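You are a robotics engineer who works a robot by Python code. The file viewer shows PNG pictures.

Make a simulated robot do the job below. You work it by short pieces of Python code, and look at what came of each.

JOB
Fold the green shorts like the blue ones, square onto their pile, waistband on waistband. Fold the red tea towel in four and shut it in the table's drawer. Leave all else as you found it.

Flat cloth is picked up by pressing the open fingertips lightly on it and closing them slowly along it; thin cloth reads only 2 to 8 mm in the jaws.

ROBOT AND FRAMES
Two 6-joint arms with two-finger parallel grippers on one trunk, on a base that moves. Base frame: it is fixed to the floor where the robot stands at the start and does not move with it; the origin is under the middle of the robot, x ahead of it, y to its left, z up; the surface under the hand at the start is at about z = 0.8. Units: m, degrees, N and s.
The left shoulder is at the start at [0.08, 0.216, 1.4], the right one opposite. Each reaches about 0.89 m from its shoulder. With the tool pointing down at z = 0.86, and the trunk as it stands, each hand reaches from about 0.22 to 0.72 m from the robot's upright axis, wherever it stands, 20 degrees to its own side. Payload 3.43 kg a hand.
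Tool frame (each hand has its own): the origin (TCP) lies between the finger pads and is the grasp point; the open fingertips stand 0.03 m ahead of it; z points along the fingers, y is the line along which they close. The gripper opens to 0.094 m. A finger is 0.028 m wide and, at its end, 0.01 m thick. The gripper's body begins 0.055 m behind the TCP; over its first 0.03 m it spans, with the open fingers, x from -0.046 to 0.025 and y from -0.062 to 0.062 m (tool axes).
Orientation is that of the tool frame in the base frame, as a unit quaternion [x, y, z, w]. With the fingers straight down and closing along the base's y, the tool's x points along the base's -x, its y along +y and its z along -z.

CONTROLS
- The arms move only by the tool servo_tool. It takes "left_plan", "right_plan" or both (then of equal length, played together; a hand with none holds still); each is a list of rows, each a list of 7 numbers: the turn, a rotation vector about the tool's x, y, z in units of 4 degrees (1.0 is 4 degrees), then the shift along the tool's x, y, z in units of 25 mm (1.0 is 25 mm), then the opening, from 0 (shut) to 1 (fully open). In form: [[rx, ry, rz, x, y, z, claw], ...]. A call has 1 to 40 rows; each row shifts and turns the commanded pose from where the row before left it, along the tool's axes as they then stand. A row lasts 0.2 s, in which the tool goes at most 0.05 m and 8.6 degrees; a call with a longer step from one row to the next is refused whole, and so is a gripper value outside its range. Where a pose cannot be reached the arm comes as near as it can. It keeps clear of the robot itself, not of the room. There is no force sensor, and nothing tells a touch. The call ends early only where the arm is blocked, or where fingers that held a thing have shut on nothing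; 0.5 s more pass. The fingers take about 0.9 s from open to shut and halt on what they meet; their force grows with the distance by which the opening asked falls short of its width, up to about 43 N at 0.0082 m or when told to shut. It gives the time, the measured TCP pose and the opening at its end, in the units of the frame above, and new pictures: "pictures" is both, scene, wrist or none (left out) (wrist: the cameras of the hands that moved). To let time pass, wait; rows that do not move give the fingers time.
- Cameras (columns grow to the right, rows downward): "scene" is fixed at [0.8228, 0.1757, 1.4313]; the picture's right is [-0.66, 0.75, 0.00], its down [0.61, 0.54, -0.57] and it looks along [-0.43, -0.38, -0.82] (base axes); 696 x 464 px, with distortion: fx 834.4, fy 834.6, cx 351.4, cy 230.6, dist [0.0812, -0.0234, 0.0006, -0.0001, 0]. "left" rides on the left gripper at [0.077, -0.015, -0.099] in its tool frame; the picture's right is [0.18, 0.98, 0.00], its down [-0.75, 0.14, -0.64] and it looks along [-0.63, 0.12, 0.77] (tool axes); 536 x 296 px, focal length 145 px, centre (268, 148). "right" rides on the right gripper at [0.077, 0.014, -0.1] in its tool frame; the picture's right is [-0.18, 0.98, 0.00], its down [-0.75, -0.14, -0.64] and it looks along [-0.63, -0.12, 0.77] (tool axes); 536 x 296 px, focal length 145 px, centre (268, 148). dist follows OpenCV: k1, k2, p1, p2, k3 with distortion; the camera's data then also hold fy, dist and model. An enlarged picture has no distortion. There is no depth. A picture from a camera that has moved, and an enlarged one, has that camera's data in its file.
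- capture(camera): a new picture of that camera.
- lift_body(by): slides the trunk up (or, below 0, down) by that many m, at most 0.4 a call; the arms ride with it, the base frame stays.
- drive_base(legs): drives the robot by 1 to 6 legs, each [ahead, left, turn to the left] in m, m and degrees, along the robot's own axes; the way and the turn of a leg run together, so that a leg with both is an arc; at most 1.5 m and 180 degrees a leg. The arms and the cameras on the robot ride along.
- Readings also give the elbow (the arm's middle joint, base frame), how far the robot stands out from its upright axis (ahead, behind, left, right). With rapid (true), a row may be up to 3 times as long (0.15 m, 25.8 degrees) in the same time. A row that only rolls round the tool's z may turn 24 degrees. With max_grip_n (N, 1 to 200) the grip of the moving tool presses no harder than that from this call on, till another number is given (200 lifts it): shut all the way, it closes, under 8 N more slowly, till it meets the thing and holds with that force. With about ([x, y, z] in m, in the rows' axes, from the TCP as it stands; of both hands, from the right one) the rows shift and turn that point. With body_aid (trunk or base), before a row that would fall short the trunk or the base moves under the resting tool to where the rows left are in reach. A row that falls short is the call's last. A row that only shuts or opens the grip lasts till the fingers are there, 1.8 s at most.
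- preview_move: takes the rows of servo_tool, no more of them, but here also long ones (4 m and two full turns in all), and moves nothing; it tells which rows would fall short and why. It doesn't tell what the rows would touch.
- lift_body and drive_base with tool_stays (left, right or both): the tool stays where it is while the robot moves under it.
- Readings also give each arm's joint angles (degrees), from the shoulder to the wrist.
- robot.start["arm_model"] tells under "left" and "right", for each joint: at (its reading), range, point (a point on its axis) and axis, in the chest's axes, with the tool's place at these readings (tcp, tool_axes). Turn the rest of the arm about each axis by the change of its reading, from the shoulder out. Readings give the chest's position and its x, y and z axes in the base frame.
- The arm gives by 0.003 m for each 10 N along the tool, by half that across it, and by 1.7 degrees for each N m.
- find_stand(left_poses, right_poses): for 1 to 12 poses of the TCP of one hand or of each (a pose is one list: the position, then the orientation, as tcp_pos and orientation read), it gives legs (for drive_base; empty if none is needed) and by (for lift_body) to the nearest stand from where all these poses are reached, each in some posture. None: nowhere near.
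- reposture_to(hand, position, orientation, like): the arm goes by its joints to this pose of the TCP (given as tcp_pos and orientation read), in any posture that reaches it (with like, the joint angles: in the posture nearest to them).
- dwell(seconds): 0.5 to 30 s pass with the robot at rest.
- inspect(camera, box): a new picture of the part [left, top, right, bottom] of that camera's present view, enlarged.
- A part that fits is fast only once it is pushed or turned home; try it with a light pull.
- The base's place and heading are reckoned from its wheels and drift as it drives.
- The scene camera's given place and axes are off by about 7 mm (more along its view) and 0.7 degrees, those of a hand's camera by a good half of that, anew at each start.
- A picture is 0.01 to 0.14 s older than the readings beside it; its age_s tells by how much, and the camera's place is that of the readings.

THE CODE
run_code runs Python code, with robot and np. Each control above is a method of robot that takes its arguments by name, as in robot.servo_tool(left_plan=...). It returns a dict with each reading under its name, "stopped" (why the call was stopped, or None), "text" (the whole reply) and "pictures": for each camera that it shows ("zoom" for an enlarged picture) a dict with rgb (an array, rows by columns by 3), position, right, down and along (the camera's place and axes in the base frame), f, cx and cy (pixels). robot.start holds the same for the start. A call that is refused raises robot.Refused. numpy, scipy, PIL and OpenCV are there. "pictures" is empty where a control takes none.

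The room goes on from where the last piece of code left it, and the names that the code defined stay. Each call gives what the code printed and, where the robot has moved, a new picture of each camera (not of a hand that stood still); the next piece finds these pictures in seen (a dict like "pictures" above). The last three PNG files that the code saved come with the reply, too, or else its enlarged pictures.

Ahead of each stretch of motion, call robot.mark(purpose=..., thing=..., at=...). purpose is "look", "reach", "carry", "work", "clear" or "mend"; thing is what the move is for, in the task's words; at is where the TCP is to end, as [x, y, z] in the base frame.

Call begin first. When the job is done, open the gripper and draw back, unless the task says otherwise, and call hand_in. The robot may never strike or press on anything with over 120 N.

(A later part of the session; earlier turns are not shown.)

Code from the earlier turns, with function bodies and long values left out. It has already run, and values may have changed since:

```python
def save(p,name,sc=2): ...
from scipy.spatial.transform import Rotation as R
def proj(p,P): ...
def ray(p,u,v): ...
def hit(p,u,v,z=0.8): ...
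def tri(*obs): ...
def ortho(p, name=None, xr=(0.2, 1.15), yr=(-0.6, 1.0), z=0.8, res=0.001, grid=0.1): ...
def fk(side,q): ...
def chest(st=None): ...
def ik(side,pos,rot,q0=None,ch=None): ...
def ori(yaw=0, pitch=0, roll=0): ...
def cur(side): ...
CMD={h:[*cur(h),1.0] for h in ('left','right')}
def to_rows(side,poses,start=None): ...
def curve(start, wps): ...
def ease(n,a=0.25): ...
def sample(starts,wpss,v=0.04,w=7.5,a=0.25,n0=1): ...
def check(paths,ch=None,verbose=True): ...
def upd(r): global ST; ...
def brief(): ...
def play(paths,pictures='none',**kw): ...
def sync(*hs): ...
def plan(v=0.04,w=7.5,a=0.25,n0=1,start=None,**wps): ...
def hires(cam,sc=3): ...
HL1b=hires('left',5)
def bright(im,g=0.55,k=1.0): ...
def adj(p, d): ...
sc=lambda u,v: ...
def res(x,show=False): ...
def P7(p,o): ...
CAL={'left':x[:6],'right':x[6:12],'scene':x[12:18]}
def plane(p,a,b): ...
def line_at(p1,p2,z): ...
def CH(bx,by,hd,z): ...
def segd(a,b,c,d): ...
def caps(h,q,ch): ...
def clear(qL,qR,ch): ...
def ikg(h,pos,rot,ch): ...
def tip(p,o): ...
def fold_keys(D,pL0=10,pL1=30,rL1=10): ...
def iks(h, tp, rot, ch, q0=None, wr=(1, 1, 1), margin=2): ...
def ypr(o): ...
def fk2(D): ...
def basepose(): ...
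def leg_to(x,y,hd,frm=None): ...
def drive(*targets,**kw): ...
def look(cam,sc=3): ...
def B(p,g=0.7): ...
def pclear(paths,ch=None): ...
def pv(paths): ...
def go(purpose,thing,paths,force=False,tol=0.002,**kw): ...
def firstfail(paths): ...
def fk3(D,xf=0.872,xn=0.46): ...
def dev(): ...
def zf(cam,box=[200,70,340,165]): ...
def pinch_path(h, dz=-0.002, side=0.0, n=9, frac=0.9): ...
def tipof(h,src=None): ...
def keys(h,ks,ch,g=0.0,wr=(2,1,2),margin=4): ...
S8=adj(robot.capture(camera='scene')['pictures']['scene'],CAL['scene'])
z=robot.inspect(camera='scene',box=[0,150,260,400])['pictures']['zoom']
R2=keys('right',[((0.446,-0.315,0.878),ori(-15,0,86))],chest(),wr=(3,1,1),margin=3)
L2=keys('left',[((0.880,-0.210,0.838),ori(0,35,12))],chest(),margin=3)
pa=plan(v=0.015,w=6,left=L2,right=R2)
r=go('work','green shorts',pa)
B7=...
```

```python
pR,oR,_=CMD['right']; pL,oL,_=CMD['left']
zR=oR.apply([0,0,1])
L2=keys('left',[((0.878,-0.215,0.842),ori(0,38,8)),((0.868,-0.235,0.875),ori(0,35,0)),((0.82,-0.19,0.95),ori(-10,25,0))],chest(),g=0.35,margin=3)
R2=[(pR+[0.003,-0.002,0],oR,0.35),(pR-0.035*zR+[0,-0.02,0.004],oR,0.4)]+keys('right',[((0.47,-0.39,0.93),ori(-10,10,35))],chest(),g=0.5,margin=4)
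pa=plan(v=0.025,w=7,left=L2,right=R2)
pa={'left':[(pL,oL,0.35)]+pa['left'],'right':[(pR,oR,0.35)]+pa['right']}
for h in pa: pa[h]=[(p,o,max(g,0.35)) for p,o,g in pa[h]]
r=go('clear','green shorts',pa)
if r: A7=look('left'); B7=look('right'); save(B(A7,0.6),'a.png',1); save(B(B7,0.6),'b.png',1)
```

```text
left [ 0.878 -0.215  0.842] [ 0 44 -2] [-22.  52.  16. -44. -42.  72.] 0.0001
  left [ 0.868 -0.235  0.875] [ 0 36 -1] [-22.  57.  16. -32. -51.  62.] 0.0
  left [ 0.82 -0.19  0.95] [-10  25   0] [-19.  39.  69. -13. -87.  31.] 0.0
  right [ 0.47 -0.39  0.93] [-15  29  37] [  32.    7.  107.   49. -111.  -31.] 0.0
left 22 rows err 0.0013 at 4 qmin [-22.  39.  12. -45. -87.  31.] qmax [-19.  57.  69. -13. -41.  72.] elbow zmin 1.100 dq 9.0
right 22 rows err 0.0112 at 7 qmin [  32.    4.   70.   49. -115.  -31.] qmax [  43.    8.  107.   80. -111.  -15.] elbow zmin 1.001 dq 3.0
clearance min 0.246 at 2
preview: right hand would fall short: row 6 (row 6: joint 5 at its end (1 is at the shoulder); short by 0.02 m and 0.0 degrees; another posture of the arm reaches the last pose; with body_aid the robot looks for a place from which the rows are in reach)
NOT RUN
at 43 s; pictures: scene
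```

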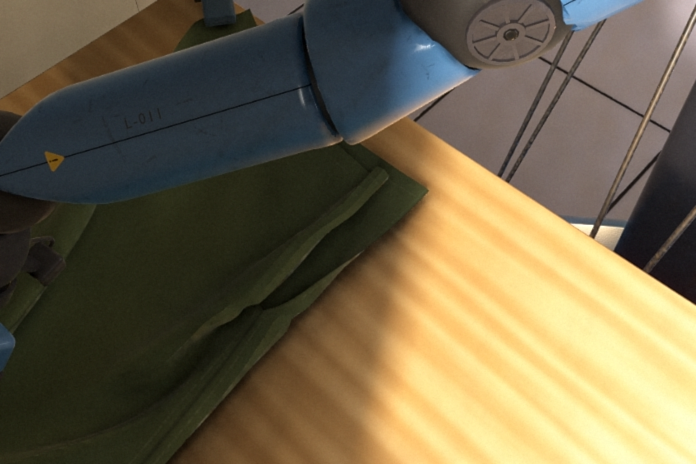

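```python
tR=tipof('right')
L2=keys('left',[((0.878,-0.215,0.842),ori(0,38,8)),((0.866,-0.232,0.878),ori(0,36,0)),((0.80,-0.15,0.945),ori(-35,18,0)),((0.67,-0.02,0.95),ori(-85,5,3))],chest(),g=0.35,margin=4)
R2=keys('right',[(tR+[0.002,-0.008,0],oR),(tR+[-0.012,-0.05,0.004],oR),((0.48,-0.40,0.915),ori(-10,10,35)),((0.56,-0.38,0.93),ori(25,0,0))],chest(),g=0.35,margin=4)
L2[-1]=(*L2[-1][:2],0.8); R2[-1]=(*R2[-1][:2],0.8)
pa=plan(v=0.03,w=8,left=L2,right=R2)
pa={'left':[(pL,oL,0.35)]+pa['left'],'right':[(pR,oR,0.35)]+pa['right']}
for h in pa: pa[h]=[(p,o,max(g,0.35)) for p,o,g in pa[h]]
r=go('clear','green shorts',pa)
if r: A7=look('left'); B7=look('right'); save(B(A7,0.6),'a.png',1); save(B(B7,0.6),'b.png',1)
```

```text
left [ 0.878 -0.215  0.842] [ 0 44 -2] [-22.  52.  16. -44. -42.  72.] 0.0001
  left [ 0.866 -0.232  0.878] [ 0 36  0] [-23.  53.  24. -31. -55.  59.] 0.0
  left [ 0.8   -0.15   0.945] [-35  18   0] [-12.  34.  78.  -0. -94.   1.] 0.0
  left [ 0.67 -0.02  0.95] [-86   8  16] [ -10.    9.  119.   -4. -111.  -53.] 0.0
  right [ 0.448 -0.323  0.878] [-39  -1  85] [  38.    4.   75.   79. -111.  -14.] 0.0
  right [ 0.434 -0.365  0.882] [-45   0  83] [  44.    5.   75.   78. -111.  -13.] 0.0
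  right [ 0.48  -0.4    0.915] [-14  26  36] [  31.   10.  101.   47. -111.  -32.] 0.0
  right [ 0.56 -0.38  0.93] [25 10 -6] [   3.   17.  105.    4. -111.  -50.] 0.0
left 20 rows err 0.0000 at 12 qmin [ -23.    9.   15.  -45. -111.  -53.] qmax [-10.  53. 119.  -1. -41.  72.] elbow zmin 1.008 dq 12.0
right 20 rows err 0.0000 at 8 qmin [   3.    4.   74.    4. -113.  -50.] qmax [  44.   17.  106.   80. -111.  -13.] elbow zmin 1.001 dq 6.0
clearance min 0.249 at 1
preview: every row is in reach
left [0.6615, -0.0166, 0.9778] [0.67, 0.727, 0.05, 0.143] w 0.0762 cmd [ 0.6617 -0.0165  0.9786] q [-10.4, 8.7, 0.0, 119.3, -3.5, -110.8, -52.8]
right [0.5544, -0.3781, 0.9594] [-0.217, 0.971, -0.033, 0.095] w 0.076 cmd [ 0.554  -0.3794  0.9594] q [2.7, 16.8, 0.0, 105.1, 4.2, -111.1, -49.8]
base [0.1424, 0.0463, -23.7] chest [0.1436, 0.0479, 1.3599] out [0.6, 0.4, 0.35, 0.34] t 48.5
at 48 s; pictures: scene, right, left, a.png, b.png
```

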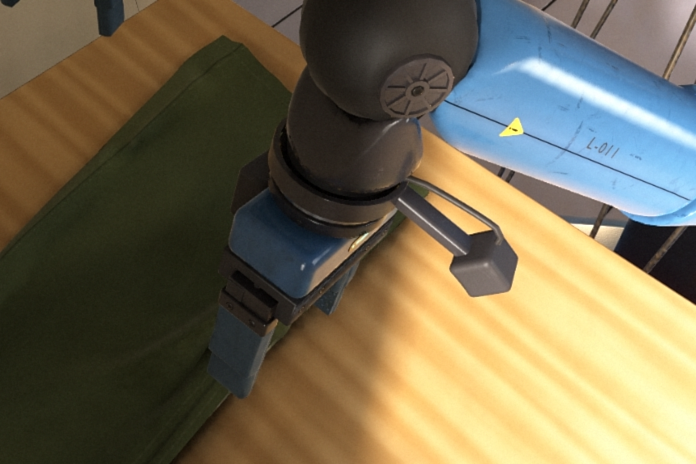

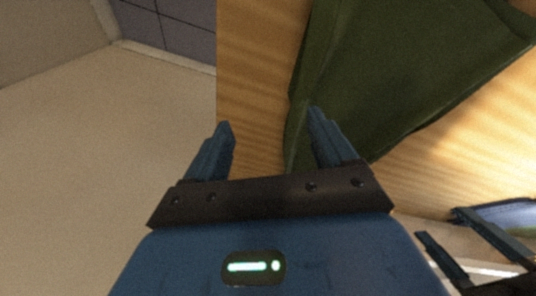

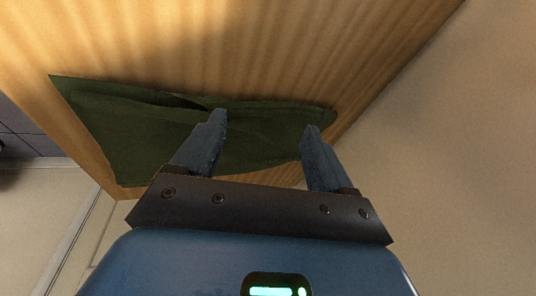

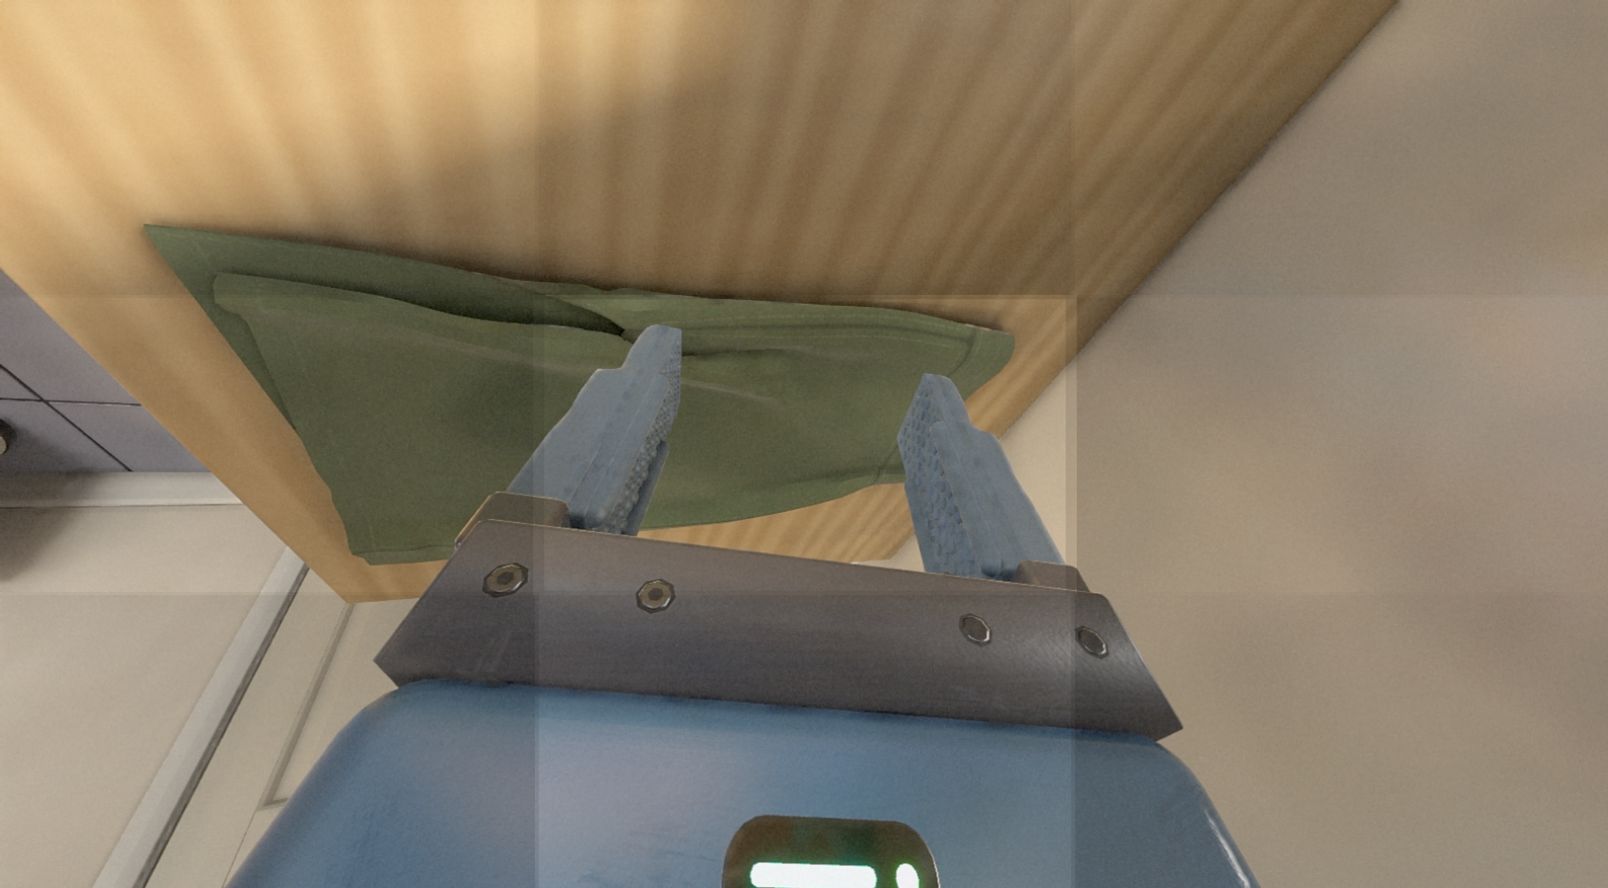

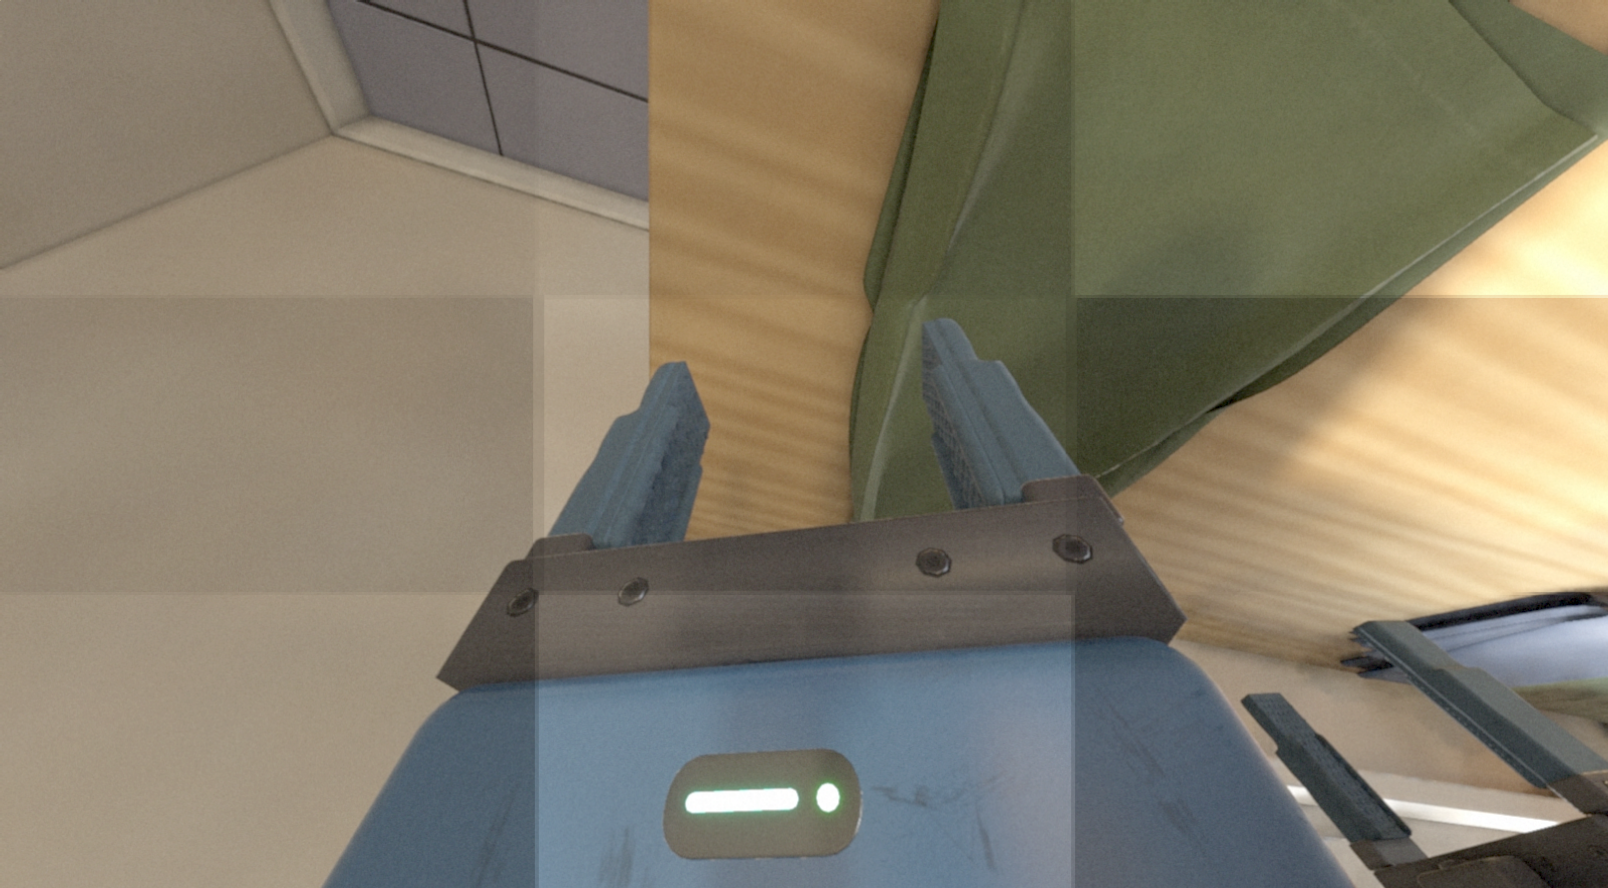

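```python
S8=adj(robot.capture(camera='scene')['pictures']['scene'],CAL['scene'])
ortho(B(A7,0.6),'a.png',xr=(0.35,1.0),yr=(-0.45,0.05),z=0.812,res=0.0007,grid=0.05)
ortho(B(B7,0.6),'b.png',xr=(0.35,1.0),yr=(-0.45,0.05),z=0.812,res=0.0007,grid=0.05)
A1b=adj(HL1b,CAL['left'])
ortho(B(A1b,0.6),'c.png',xr=(0.6,1.05),yr=(0.4,0.9),z=0.833,res=0.0006,grid=0.05)
```

```text
at 48 s; pictures: a.png, b.png, c.png
```

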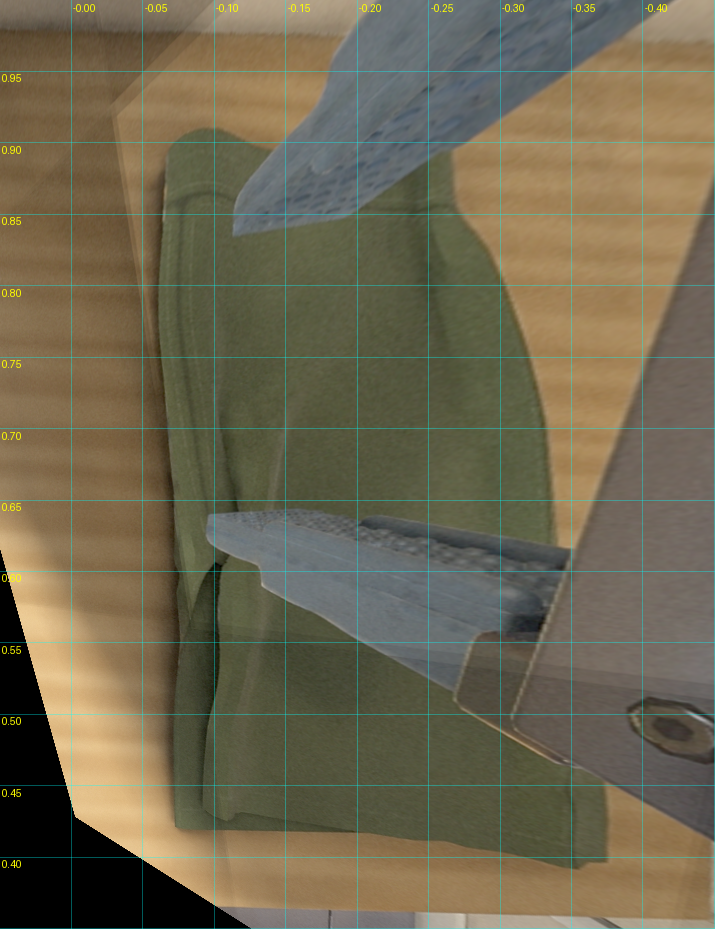

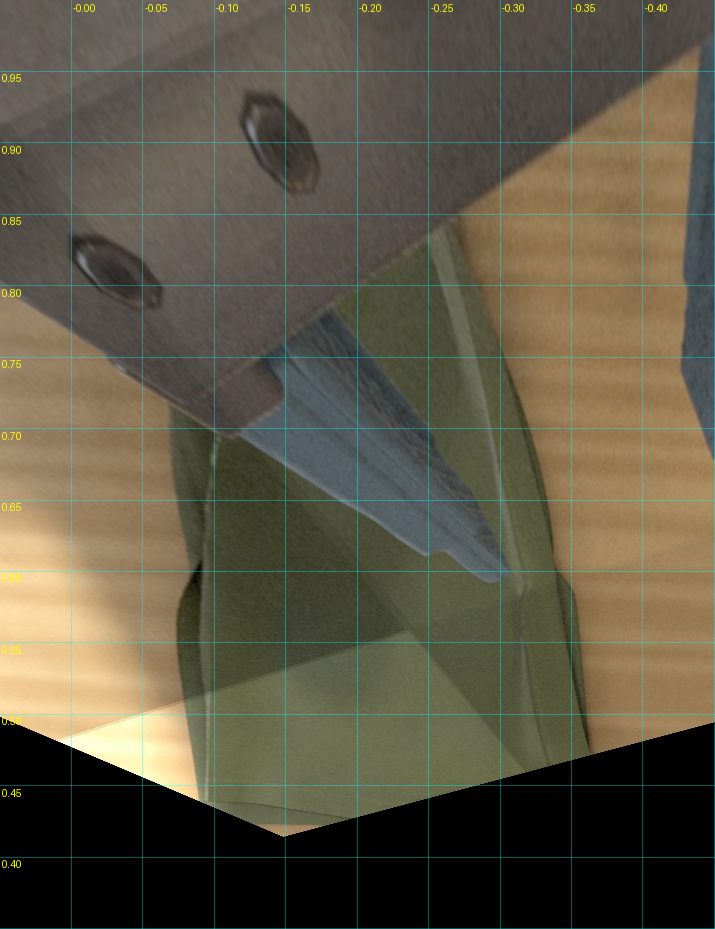

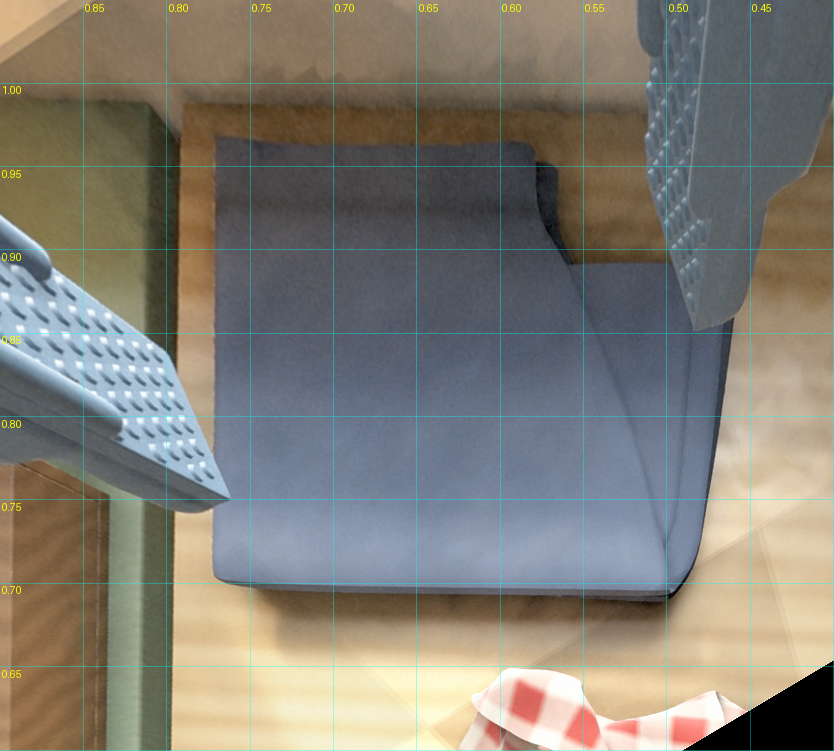

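```python
oL=ori(-91,0); oR=ori(89,0)
pa=plan(v=0.025,w=7.5,a=0.3,left=[(tip((0.640,-0.105,0.87),ori(-90,2,4)),ori(-90,2,4),1.0),(tip((0.632,-0.124,0.83),oL),oL,1.0),(tip((0.632,-0.124,0.8045),oL),oL,1.0)],
   right=[(tip((0.615,-0.31,0.87),ori(78,0)),ori(78,0),1.0),(tip((0.629,-0.292,0.83),oR),oR,1.0),(tip((0.629,-0.292,0.8045),oR),oR,1.0)])
r=go('reach','green shorts',pa); dev()
if r: A8=look('left'); B8=look('right'); save(B(A8,0.6),'a.png',1); save(B(B8,0.6),'b.png',1)
```

```text
left 13 rows err 0.0000 at 10 qmin [ -22.    9.   80.   -4. -111.  -52.] qmax [-11.  19. 118.  -0. -99. -45.] elbow zmin 1.008 dq 5.0
right 13 rows err 0.0000 at 10 qmin [ -11.   17.   69.    0. -112. -101.] qmax [  2.  26. 104.   4. -95. -52.] elbow zmin 1.025 dq 6.0
clearance min 0.068 at 12
preview: every row is in reach
left [0.6316, -0.1246, 0.8352] [0.713, 0.702, 0.002, 0.001] w 0.094 cmd [ 0.632  -0.124   0.8345] q [-22.0, 18.7, 0.0, 80.0, -0.2, -98.6, -45.0]
right [0.6292, -0.2901, 0.8354] [-0.701, 0.713, -0.003, -0.001] w 0.0935 cmd [ 0.629  -0.292   0.8345] q [-11.7, 25.9, 0.0, 68.9, -0.2, -94.6, -101.2]
base [0.1424, 0.0464, -23.7] chest [0.1426, 0.0484, 1.36] out [0.64, 0.4, 0.35, 0.34] t 51.7
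left meas-cmd mm [-0.4 -0.6  0.7] rot [ 0.1 -0.2  0.1] w 0.094
right meas-cmd mm [0.2 1.9 0.9] rot [-0.3 -0.2  0. ] w 0.0935
at 52 s; pictures: scene, right, left, a.png, b.png
```

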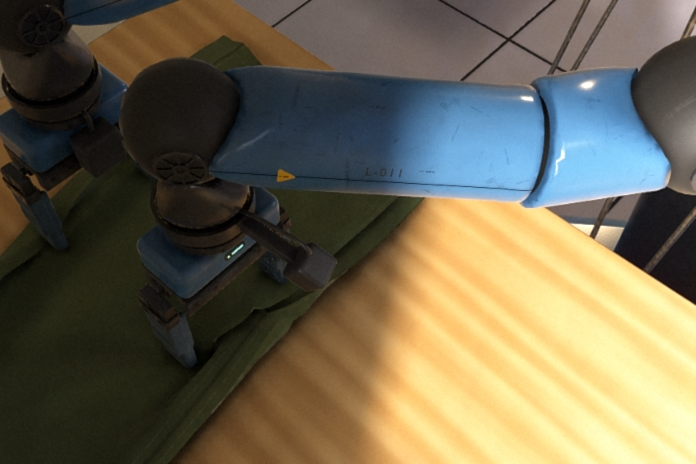

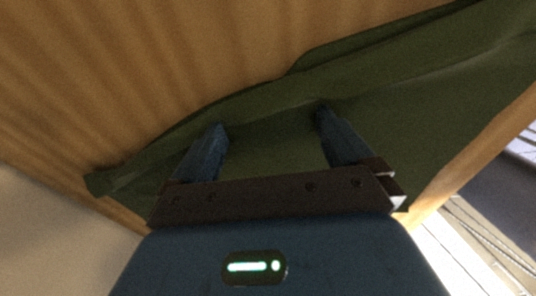

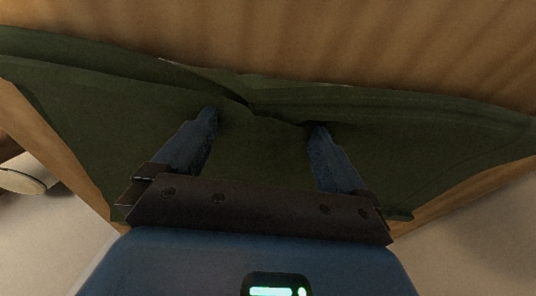

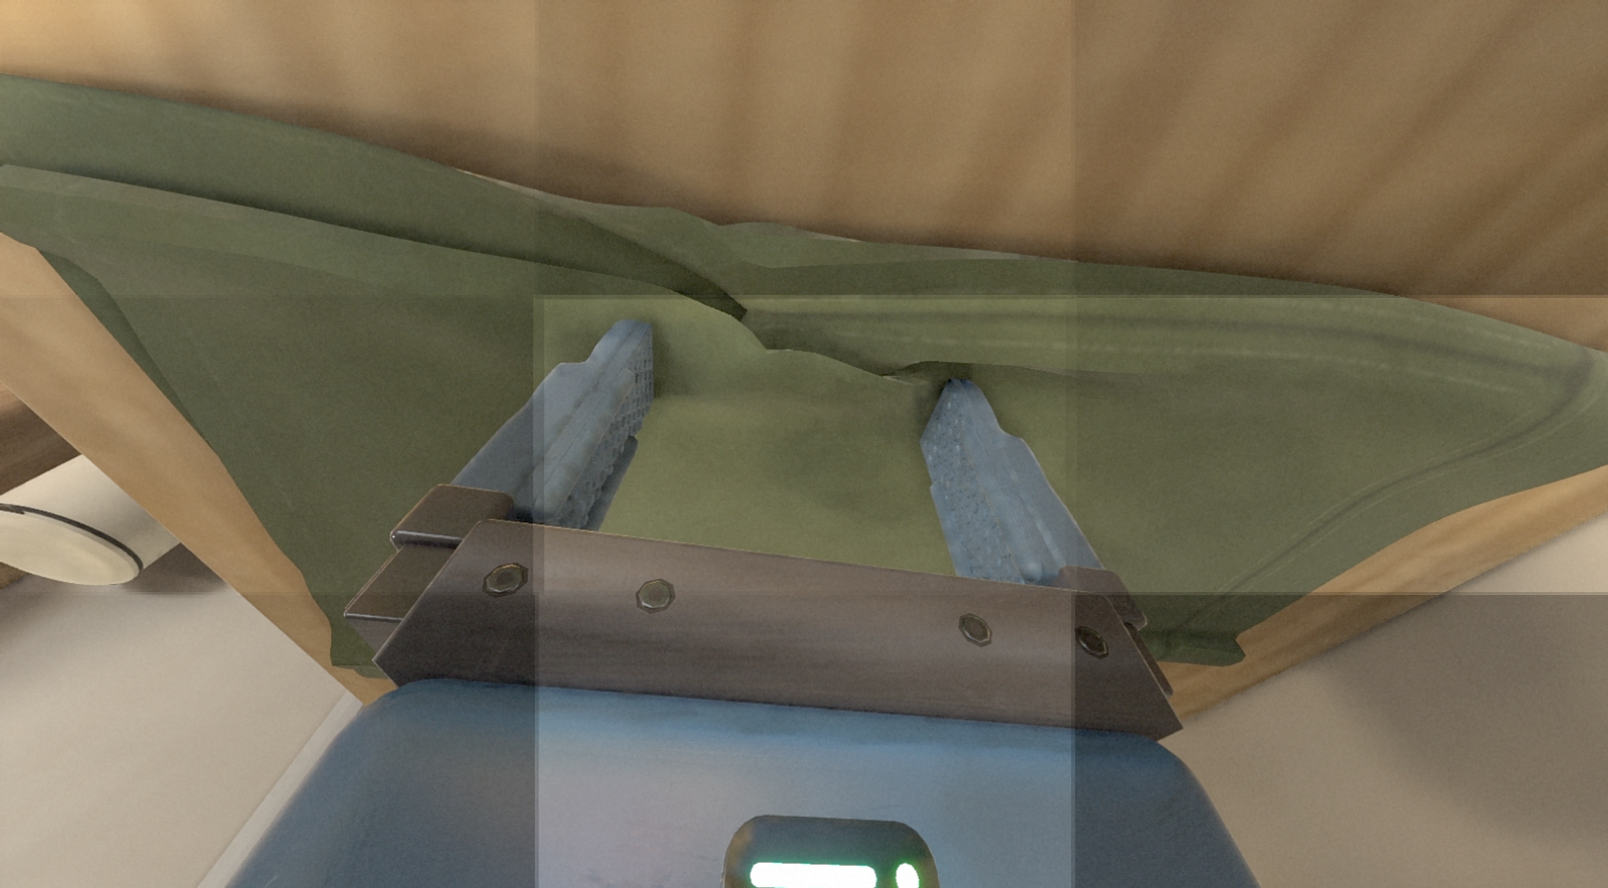

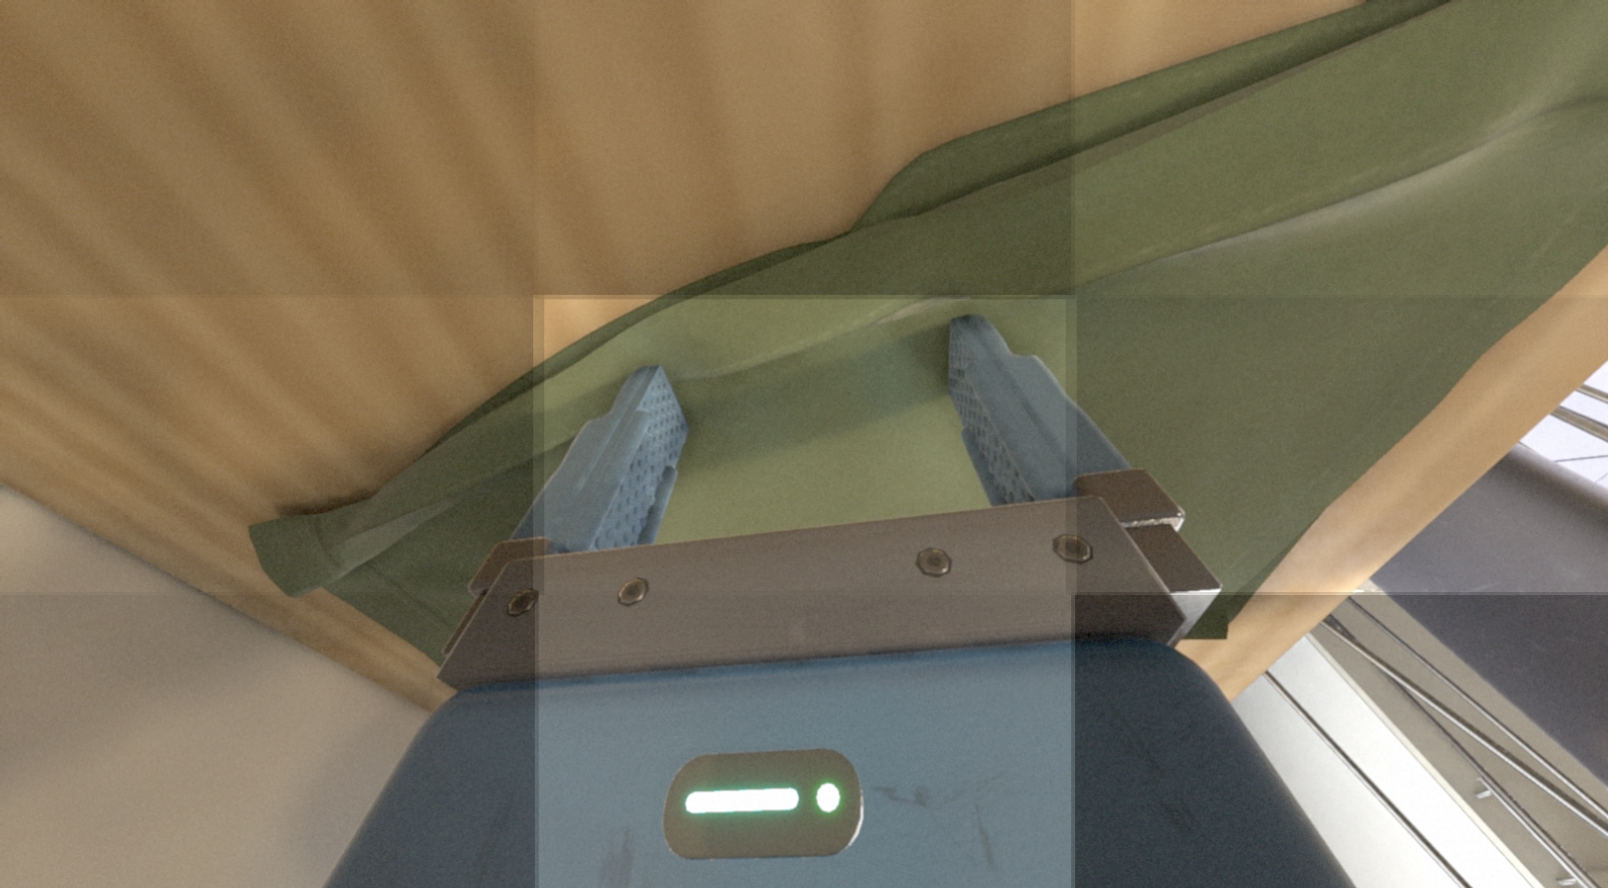

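```python
pa={'left':pinch_path('left',dz=-0.003,n=13),'right':pinch_path('right',dz=-0.003,n=13)}
r=go('reach','green shorts',pa); dev()
if r: A8=look('left'); B8=look('right'); save(B(A8,0.6),'a.png',1); save(B(B8,0.6),'b.png',1)
```

```text
left 17 rows err 0.0000 at 0 qmin [-22.  19.  79.   0. -98. -45.] qmax [-22.  19.  79.   0. -98. -45.] elbow zmin 1.029 dq 0.0
right 17 rows err 0.0000 at 0 qmin [ -11.   26.   68.    0.  -94. -101.] qmax [ -11.   26.   68.    0.  -94. -101.] elbow zmin 1.052 dq 0.0
clearance min 0.068 at 0
preview: every row is in reach
left [0.6314, -0.1254, 0.8354] [0.715, 0.699, 0.001, 0.004] w 0.0135 cmd [ 0.632  -0.124   0.8315] q [-22.1, 18.7, 0.0, 79.9, -0.2, -98.3, -45.4]
right [0.6312, -0.2901, 0.8378] [-0.703, 0.711, -0.005, 0.001] w 0.0103 cmd [ 0.629  -0.292   0.8315] q [-11.7, 26.2, 0.0, 68.8, -0.2, -94.5, -101.5]
base [0.1424, 0.0463, -23.7] chest [0.1416, 0.049, 1.3599] out [0.64, 0.4, 0.35, 0.34] t 58.4
left meas-cmd mm [-0.6 -1.4  3.9] rot [-0.2 -0.4 -0.3] w 0.0135
right meas-cmd mm [2.2 1.9 6.3] rot [-0.3 -0.5  0.4] w 0.0103
at 58 s; pictures: scene, right, left, a.png, b.png
```

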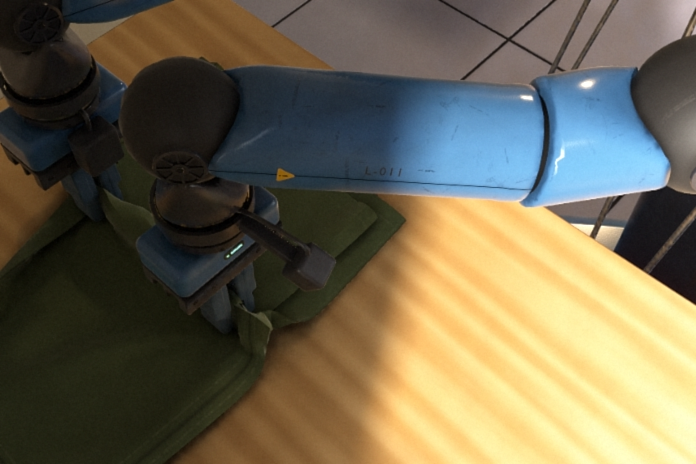

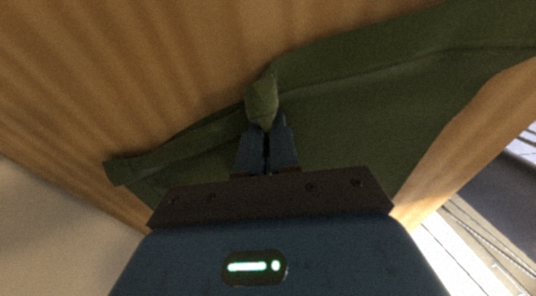

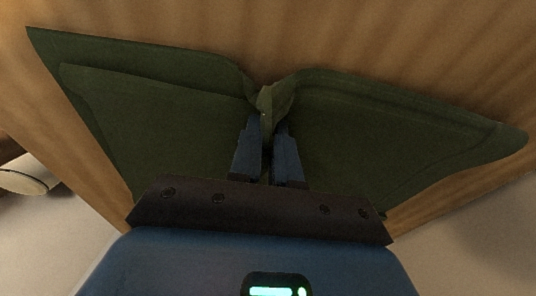

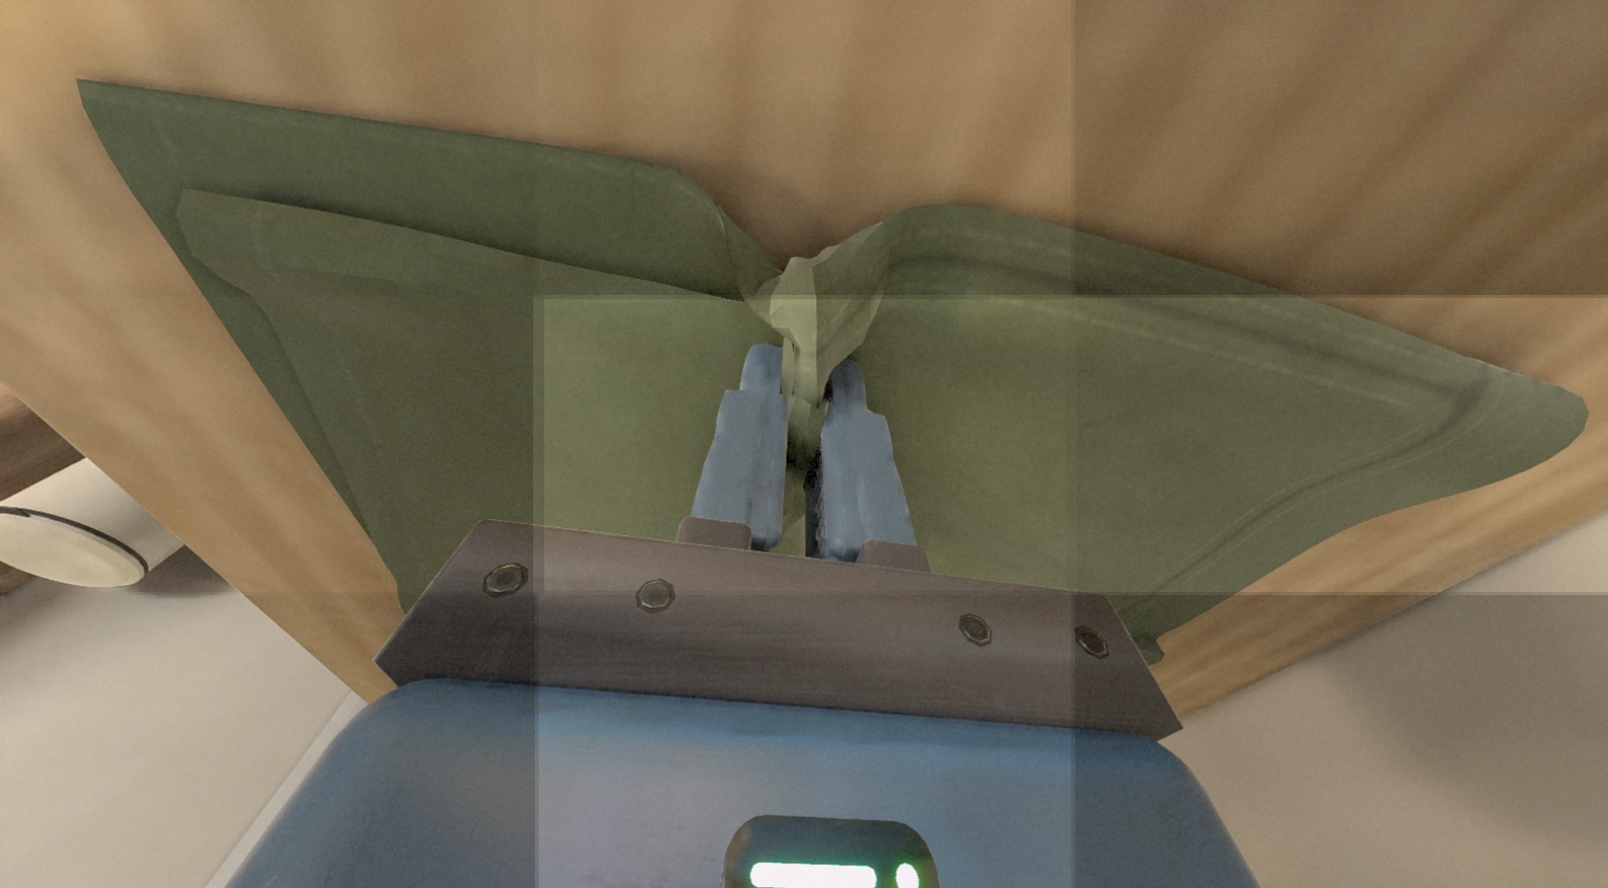

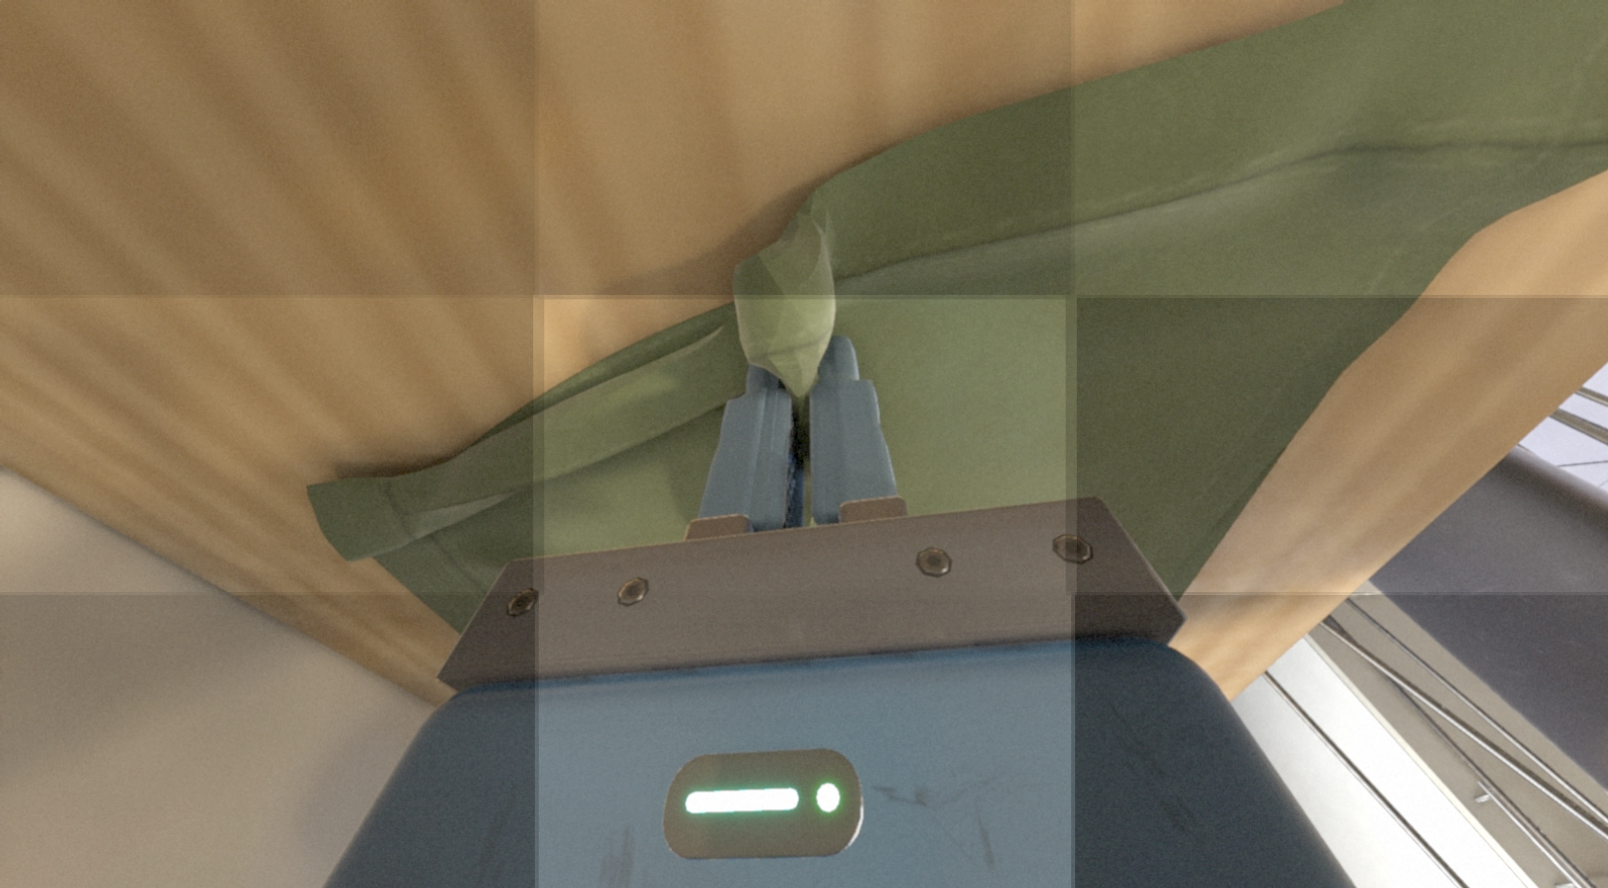

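```python
def fw(pit,o): return R.from_euler('y',-pit,degrees=True)*o
oL0=ori(-91,0); oR0=ori(89,0)
pa=plan(v=0.015,a=0.3,left=[(tip((0.632,-0.124,0.885),oL0),oL0,0)],right=[(tip((0.629,-0.292,0.885),oR0),oR0,0)])
r=go('carry','green shorts',pa); dev()
if r: A8=look('left'); B8=look('right'); save(B(A8,0.6),'a.png',1); save(B(B8,0.6),'b.png',1)
```

```text
left 8 rows err 0.0000 at 0 qmin [ -22.   19.   80.    0. -112.  -45.] qmax [-22.  21.  91.   0. -99. -45.] elbow zmin 1.030 dq 2.0
right 8 rows err 0.0000 at 2 qmin [ -11.   26.   68.    0. -108. -102.] qmax [ -11.   27.   81.    0.  -95. -102.] elbow zmin 1.052 dq 2.0
clearance min 0.068 at 2
preview: every row is in reach
left [0.6315, -0.1249, 0.9149] [0.714, 0.7, 0.001, 0.001] w 0.0092 cmd [ 0.632 -0.124  0.915] q [-22.1, 20.6, 0.0, 91.7, -0.1, -112.2, -45.3]
right [0.6296, -0.2895, 0.9143] [-0.703, 0.711, 0.001, -0.001] w 0.0092 cmd [ 0.629 -0.292  0.915] q [-11.7, 27.2, 0.0, 81.2, 0.0, -108.4, -101.5]
base [0.1424, 0.0463, -23.7] chest [0.1437, 0.0479, 1.3599] out [0.64, 0.4, 0.35, 0.34] t 60.3
left meas-cmd mm [-0.5 -0.9 -0.1] rot [-0.  -0.2 -0.1] w 0.0092
right meas-cmd mm [ 0.6  2.5 -0.7] rot [0.  0.2 0.4] w 0.0092
at 60 s; pictures: scene, right, left, a.png, b.png
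```

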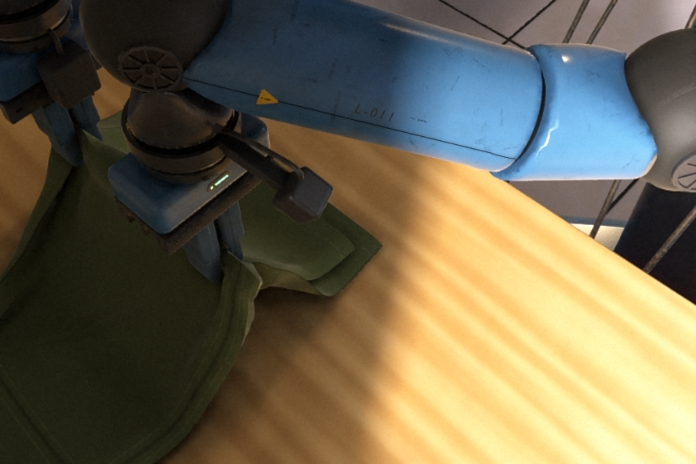

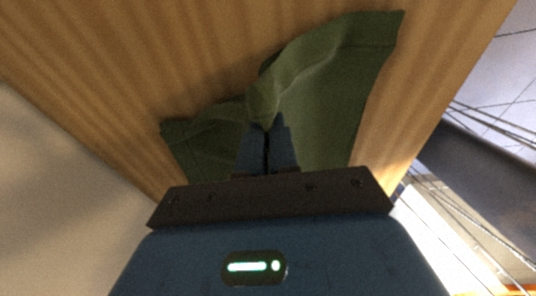

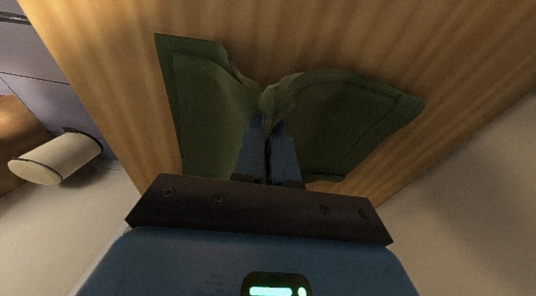

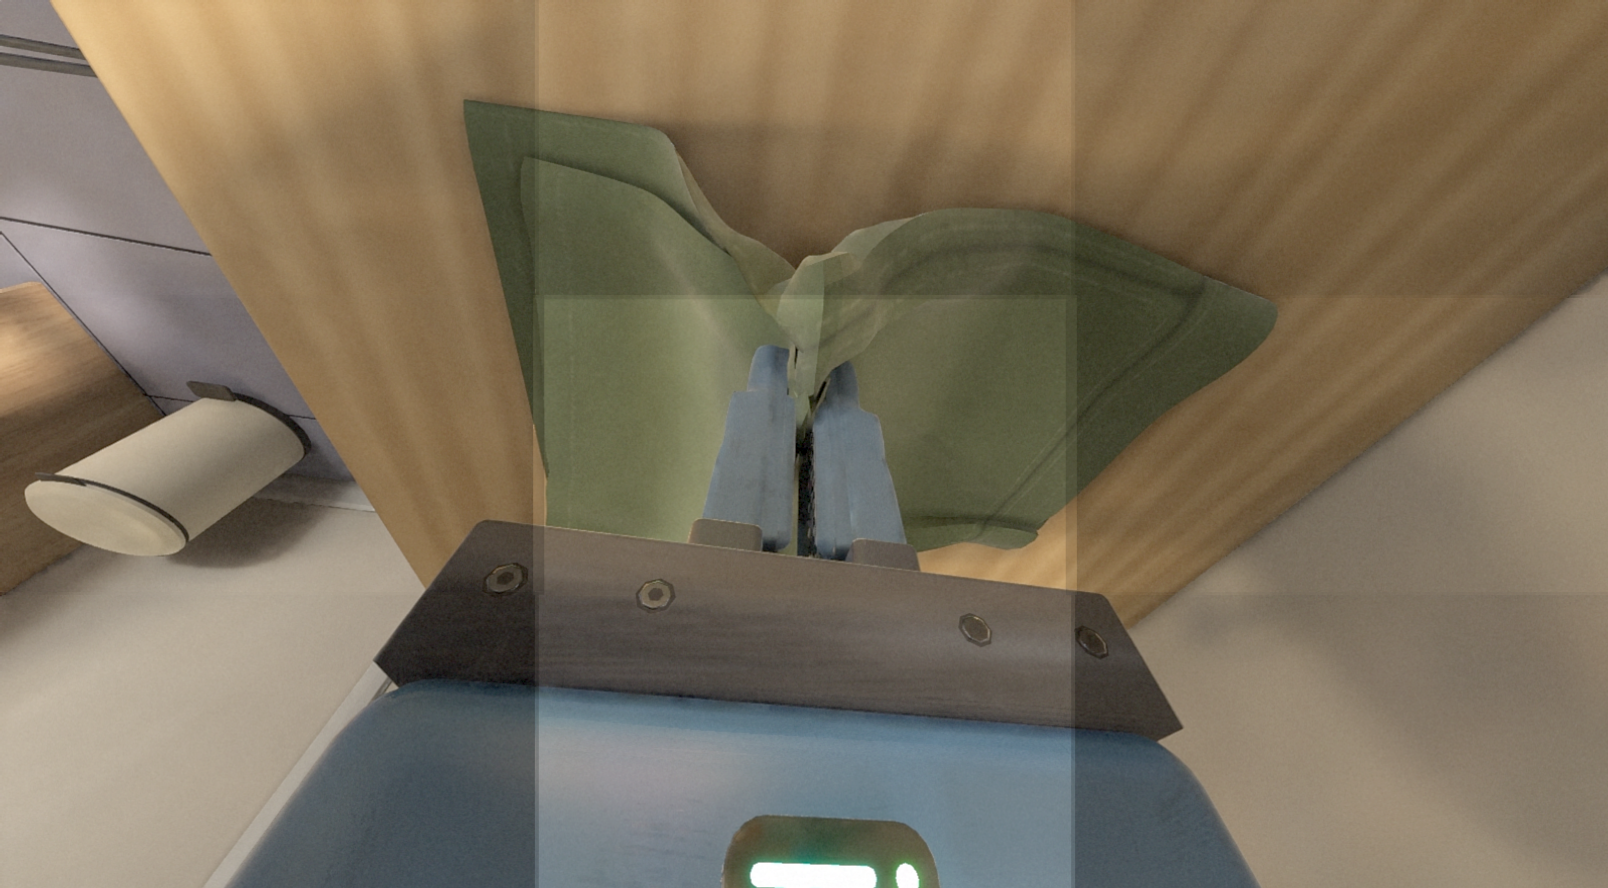

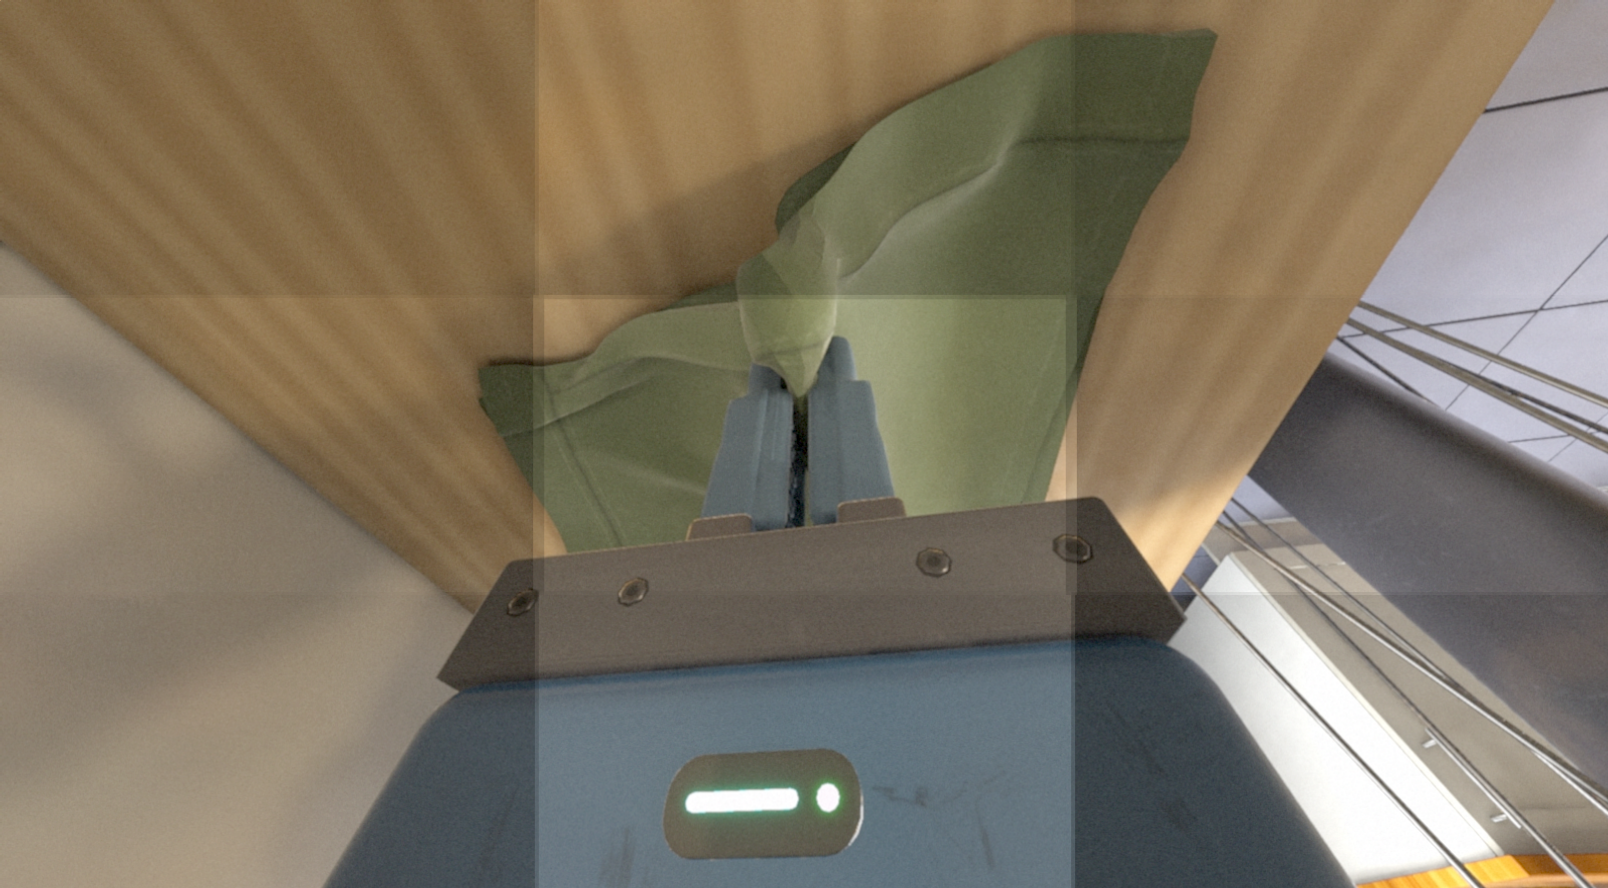

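```python
for n,(u,v) in {'waist':(480,368),'hem':(1215,33),'dark':(778,215),'dark2':(690,297),'hemb':(1040,40)}.items(): print(n,hit(B8,u,v,0.805),hit(B8,u,v,0.84),hit(B8,u,v,0.865))
print(B8['position'])
z=robot.inspect(camera='right',box=[200,30,320,130])['pictures']['zoom']; save(B(z,0.5),'a.png',2.5)
z=robot.inspect(camera='scene',box=[0,80,200,280])['pictures']['zoom']; save(B(z,0.5),'b.png',2)
z=robot.inspect(camera='scene',box=[180,200,400,400])['pictures']['zoom']; save(B(z,0.5),'c.png',2)
```

```text
waist [ 0.8171 -0.2819  0.805 ] [ 0.7836 -0.2961  0.84  ] [ 0.7596 -0.3062  0.865 ]
hem [ 0.4746 -0.3532  0.805 ] [ 0.4981 -0.3555  0.84  ] [ 0.515  -0.3572  0.865 ]
dark [ 0.6377 -0.3257  0.805 ] [ 0.6341 -0.3326  0.84  ] [ 0.6315 -0.3375  0.865 ]
dark2 [ 0.6885 -0.2982  0.805 ] [ 0.6764 -0.3097  0.84  ] [ 0.6678 -0.3179  0.865 ]
hemb [ 0.5342 -0.3628  0.805 ] [ 0.5478 -0.3635  0.84  ] [ 0.5575 -0.3641  0.865 ]
[ 0.6159 -0.3671  1.015 ]
at 60 s; pictures: a.png, b.png, c.png
```

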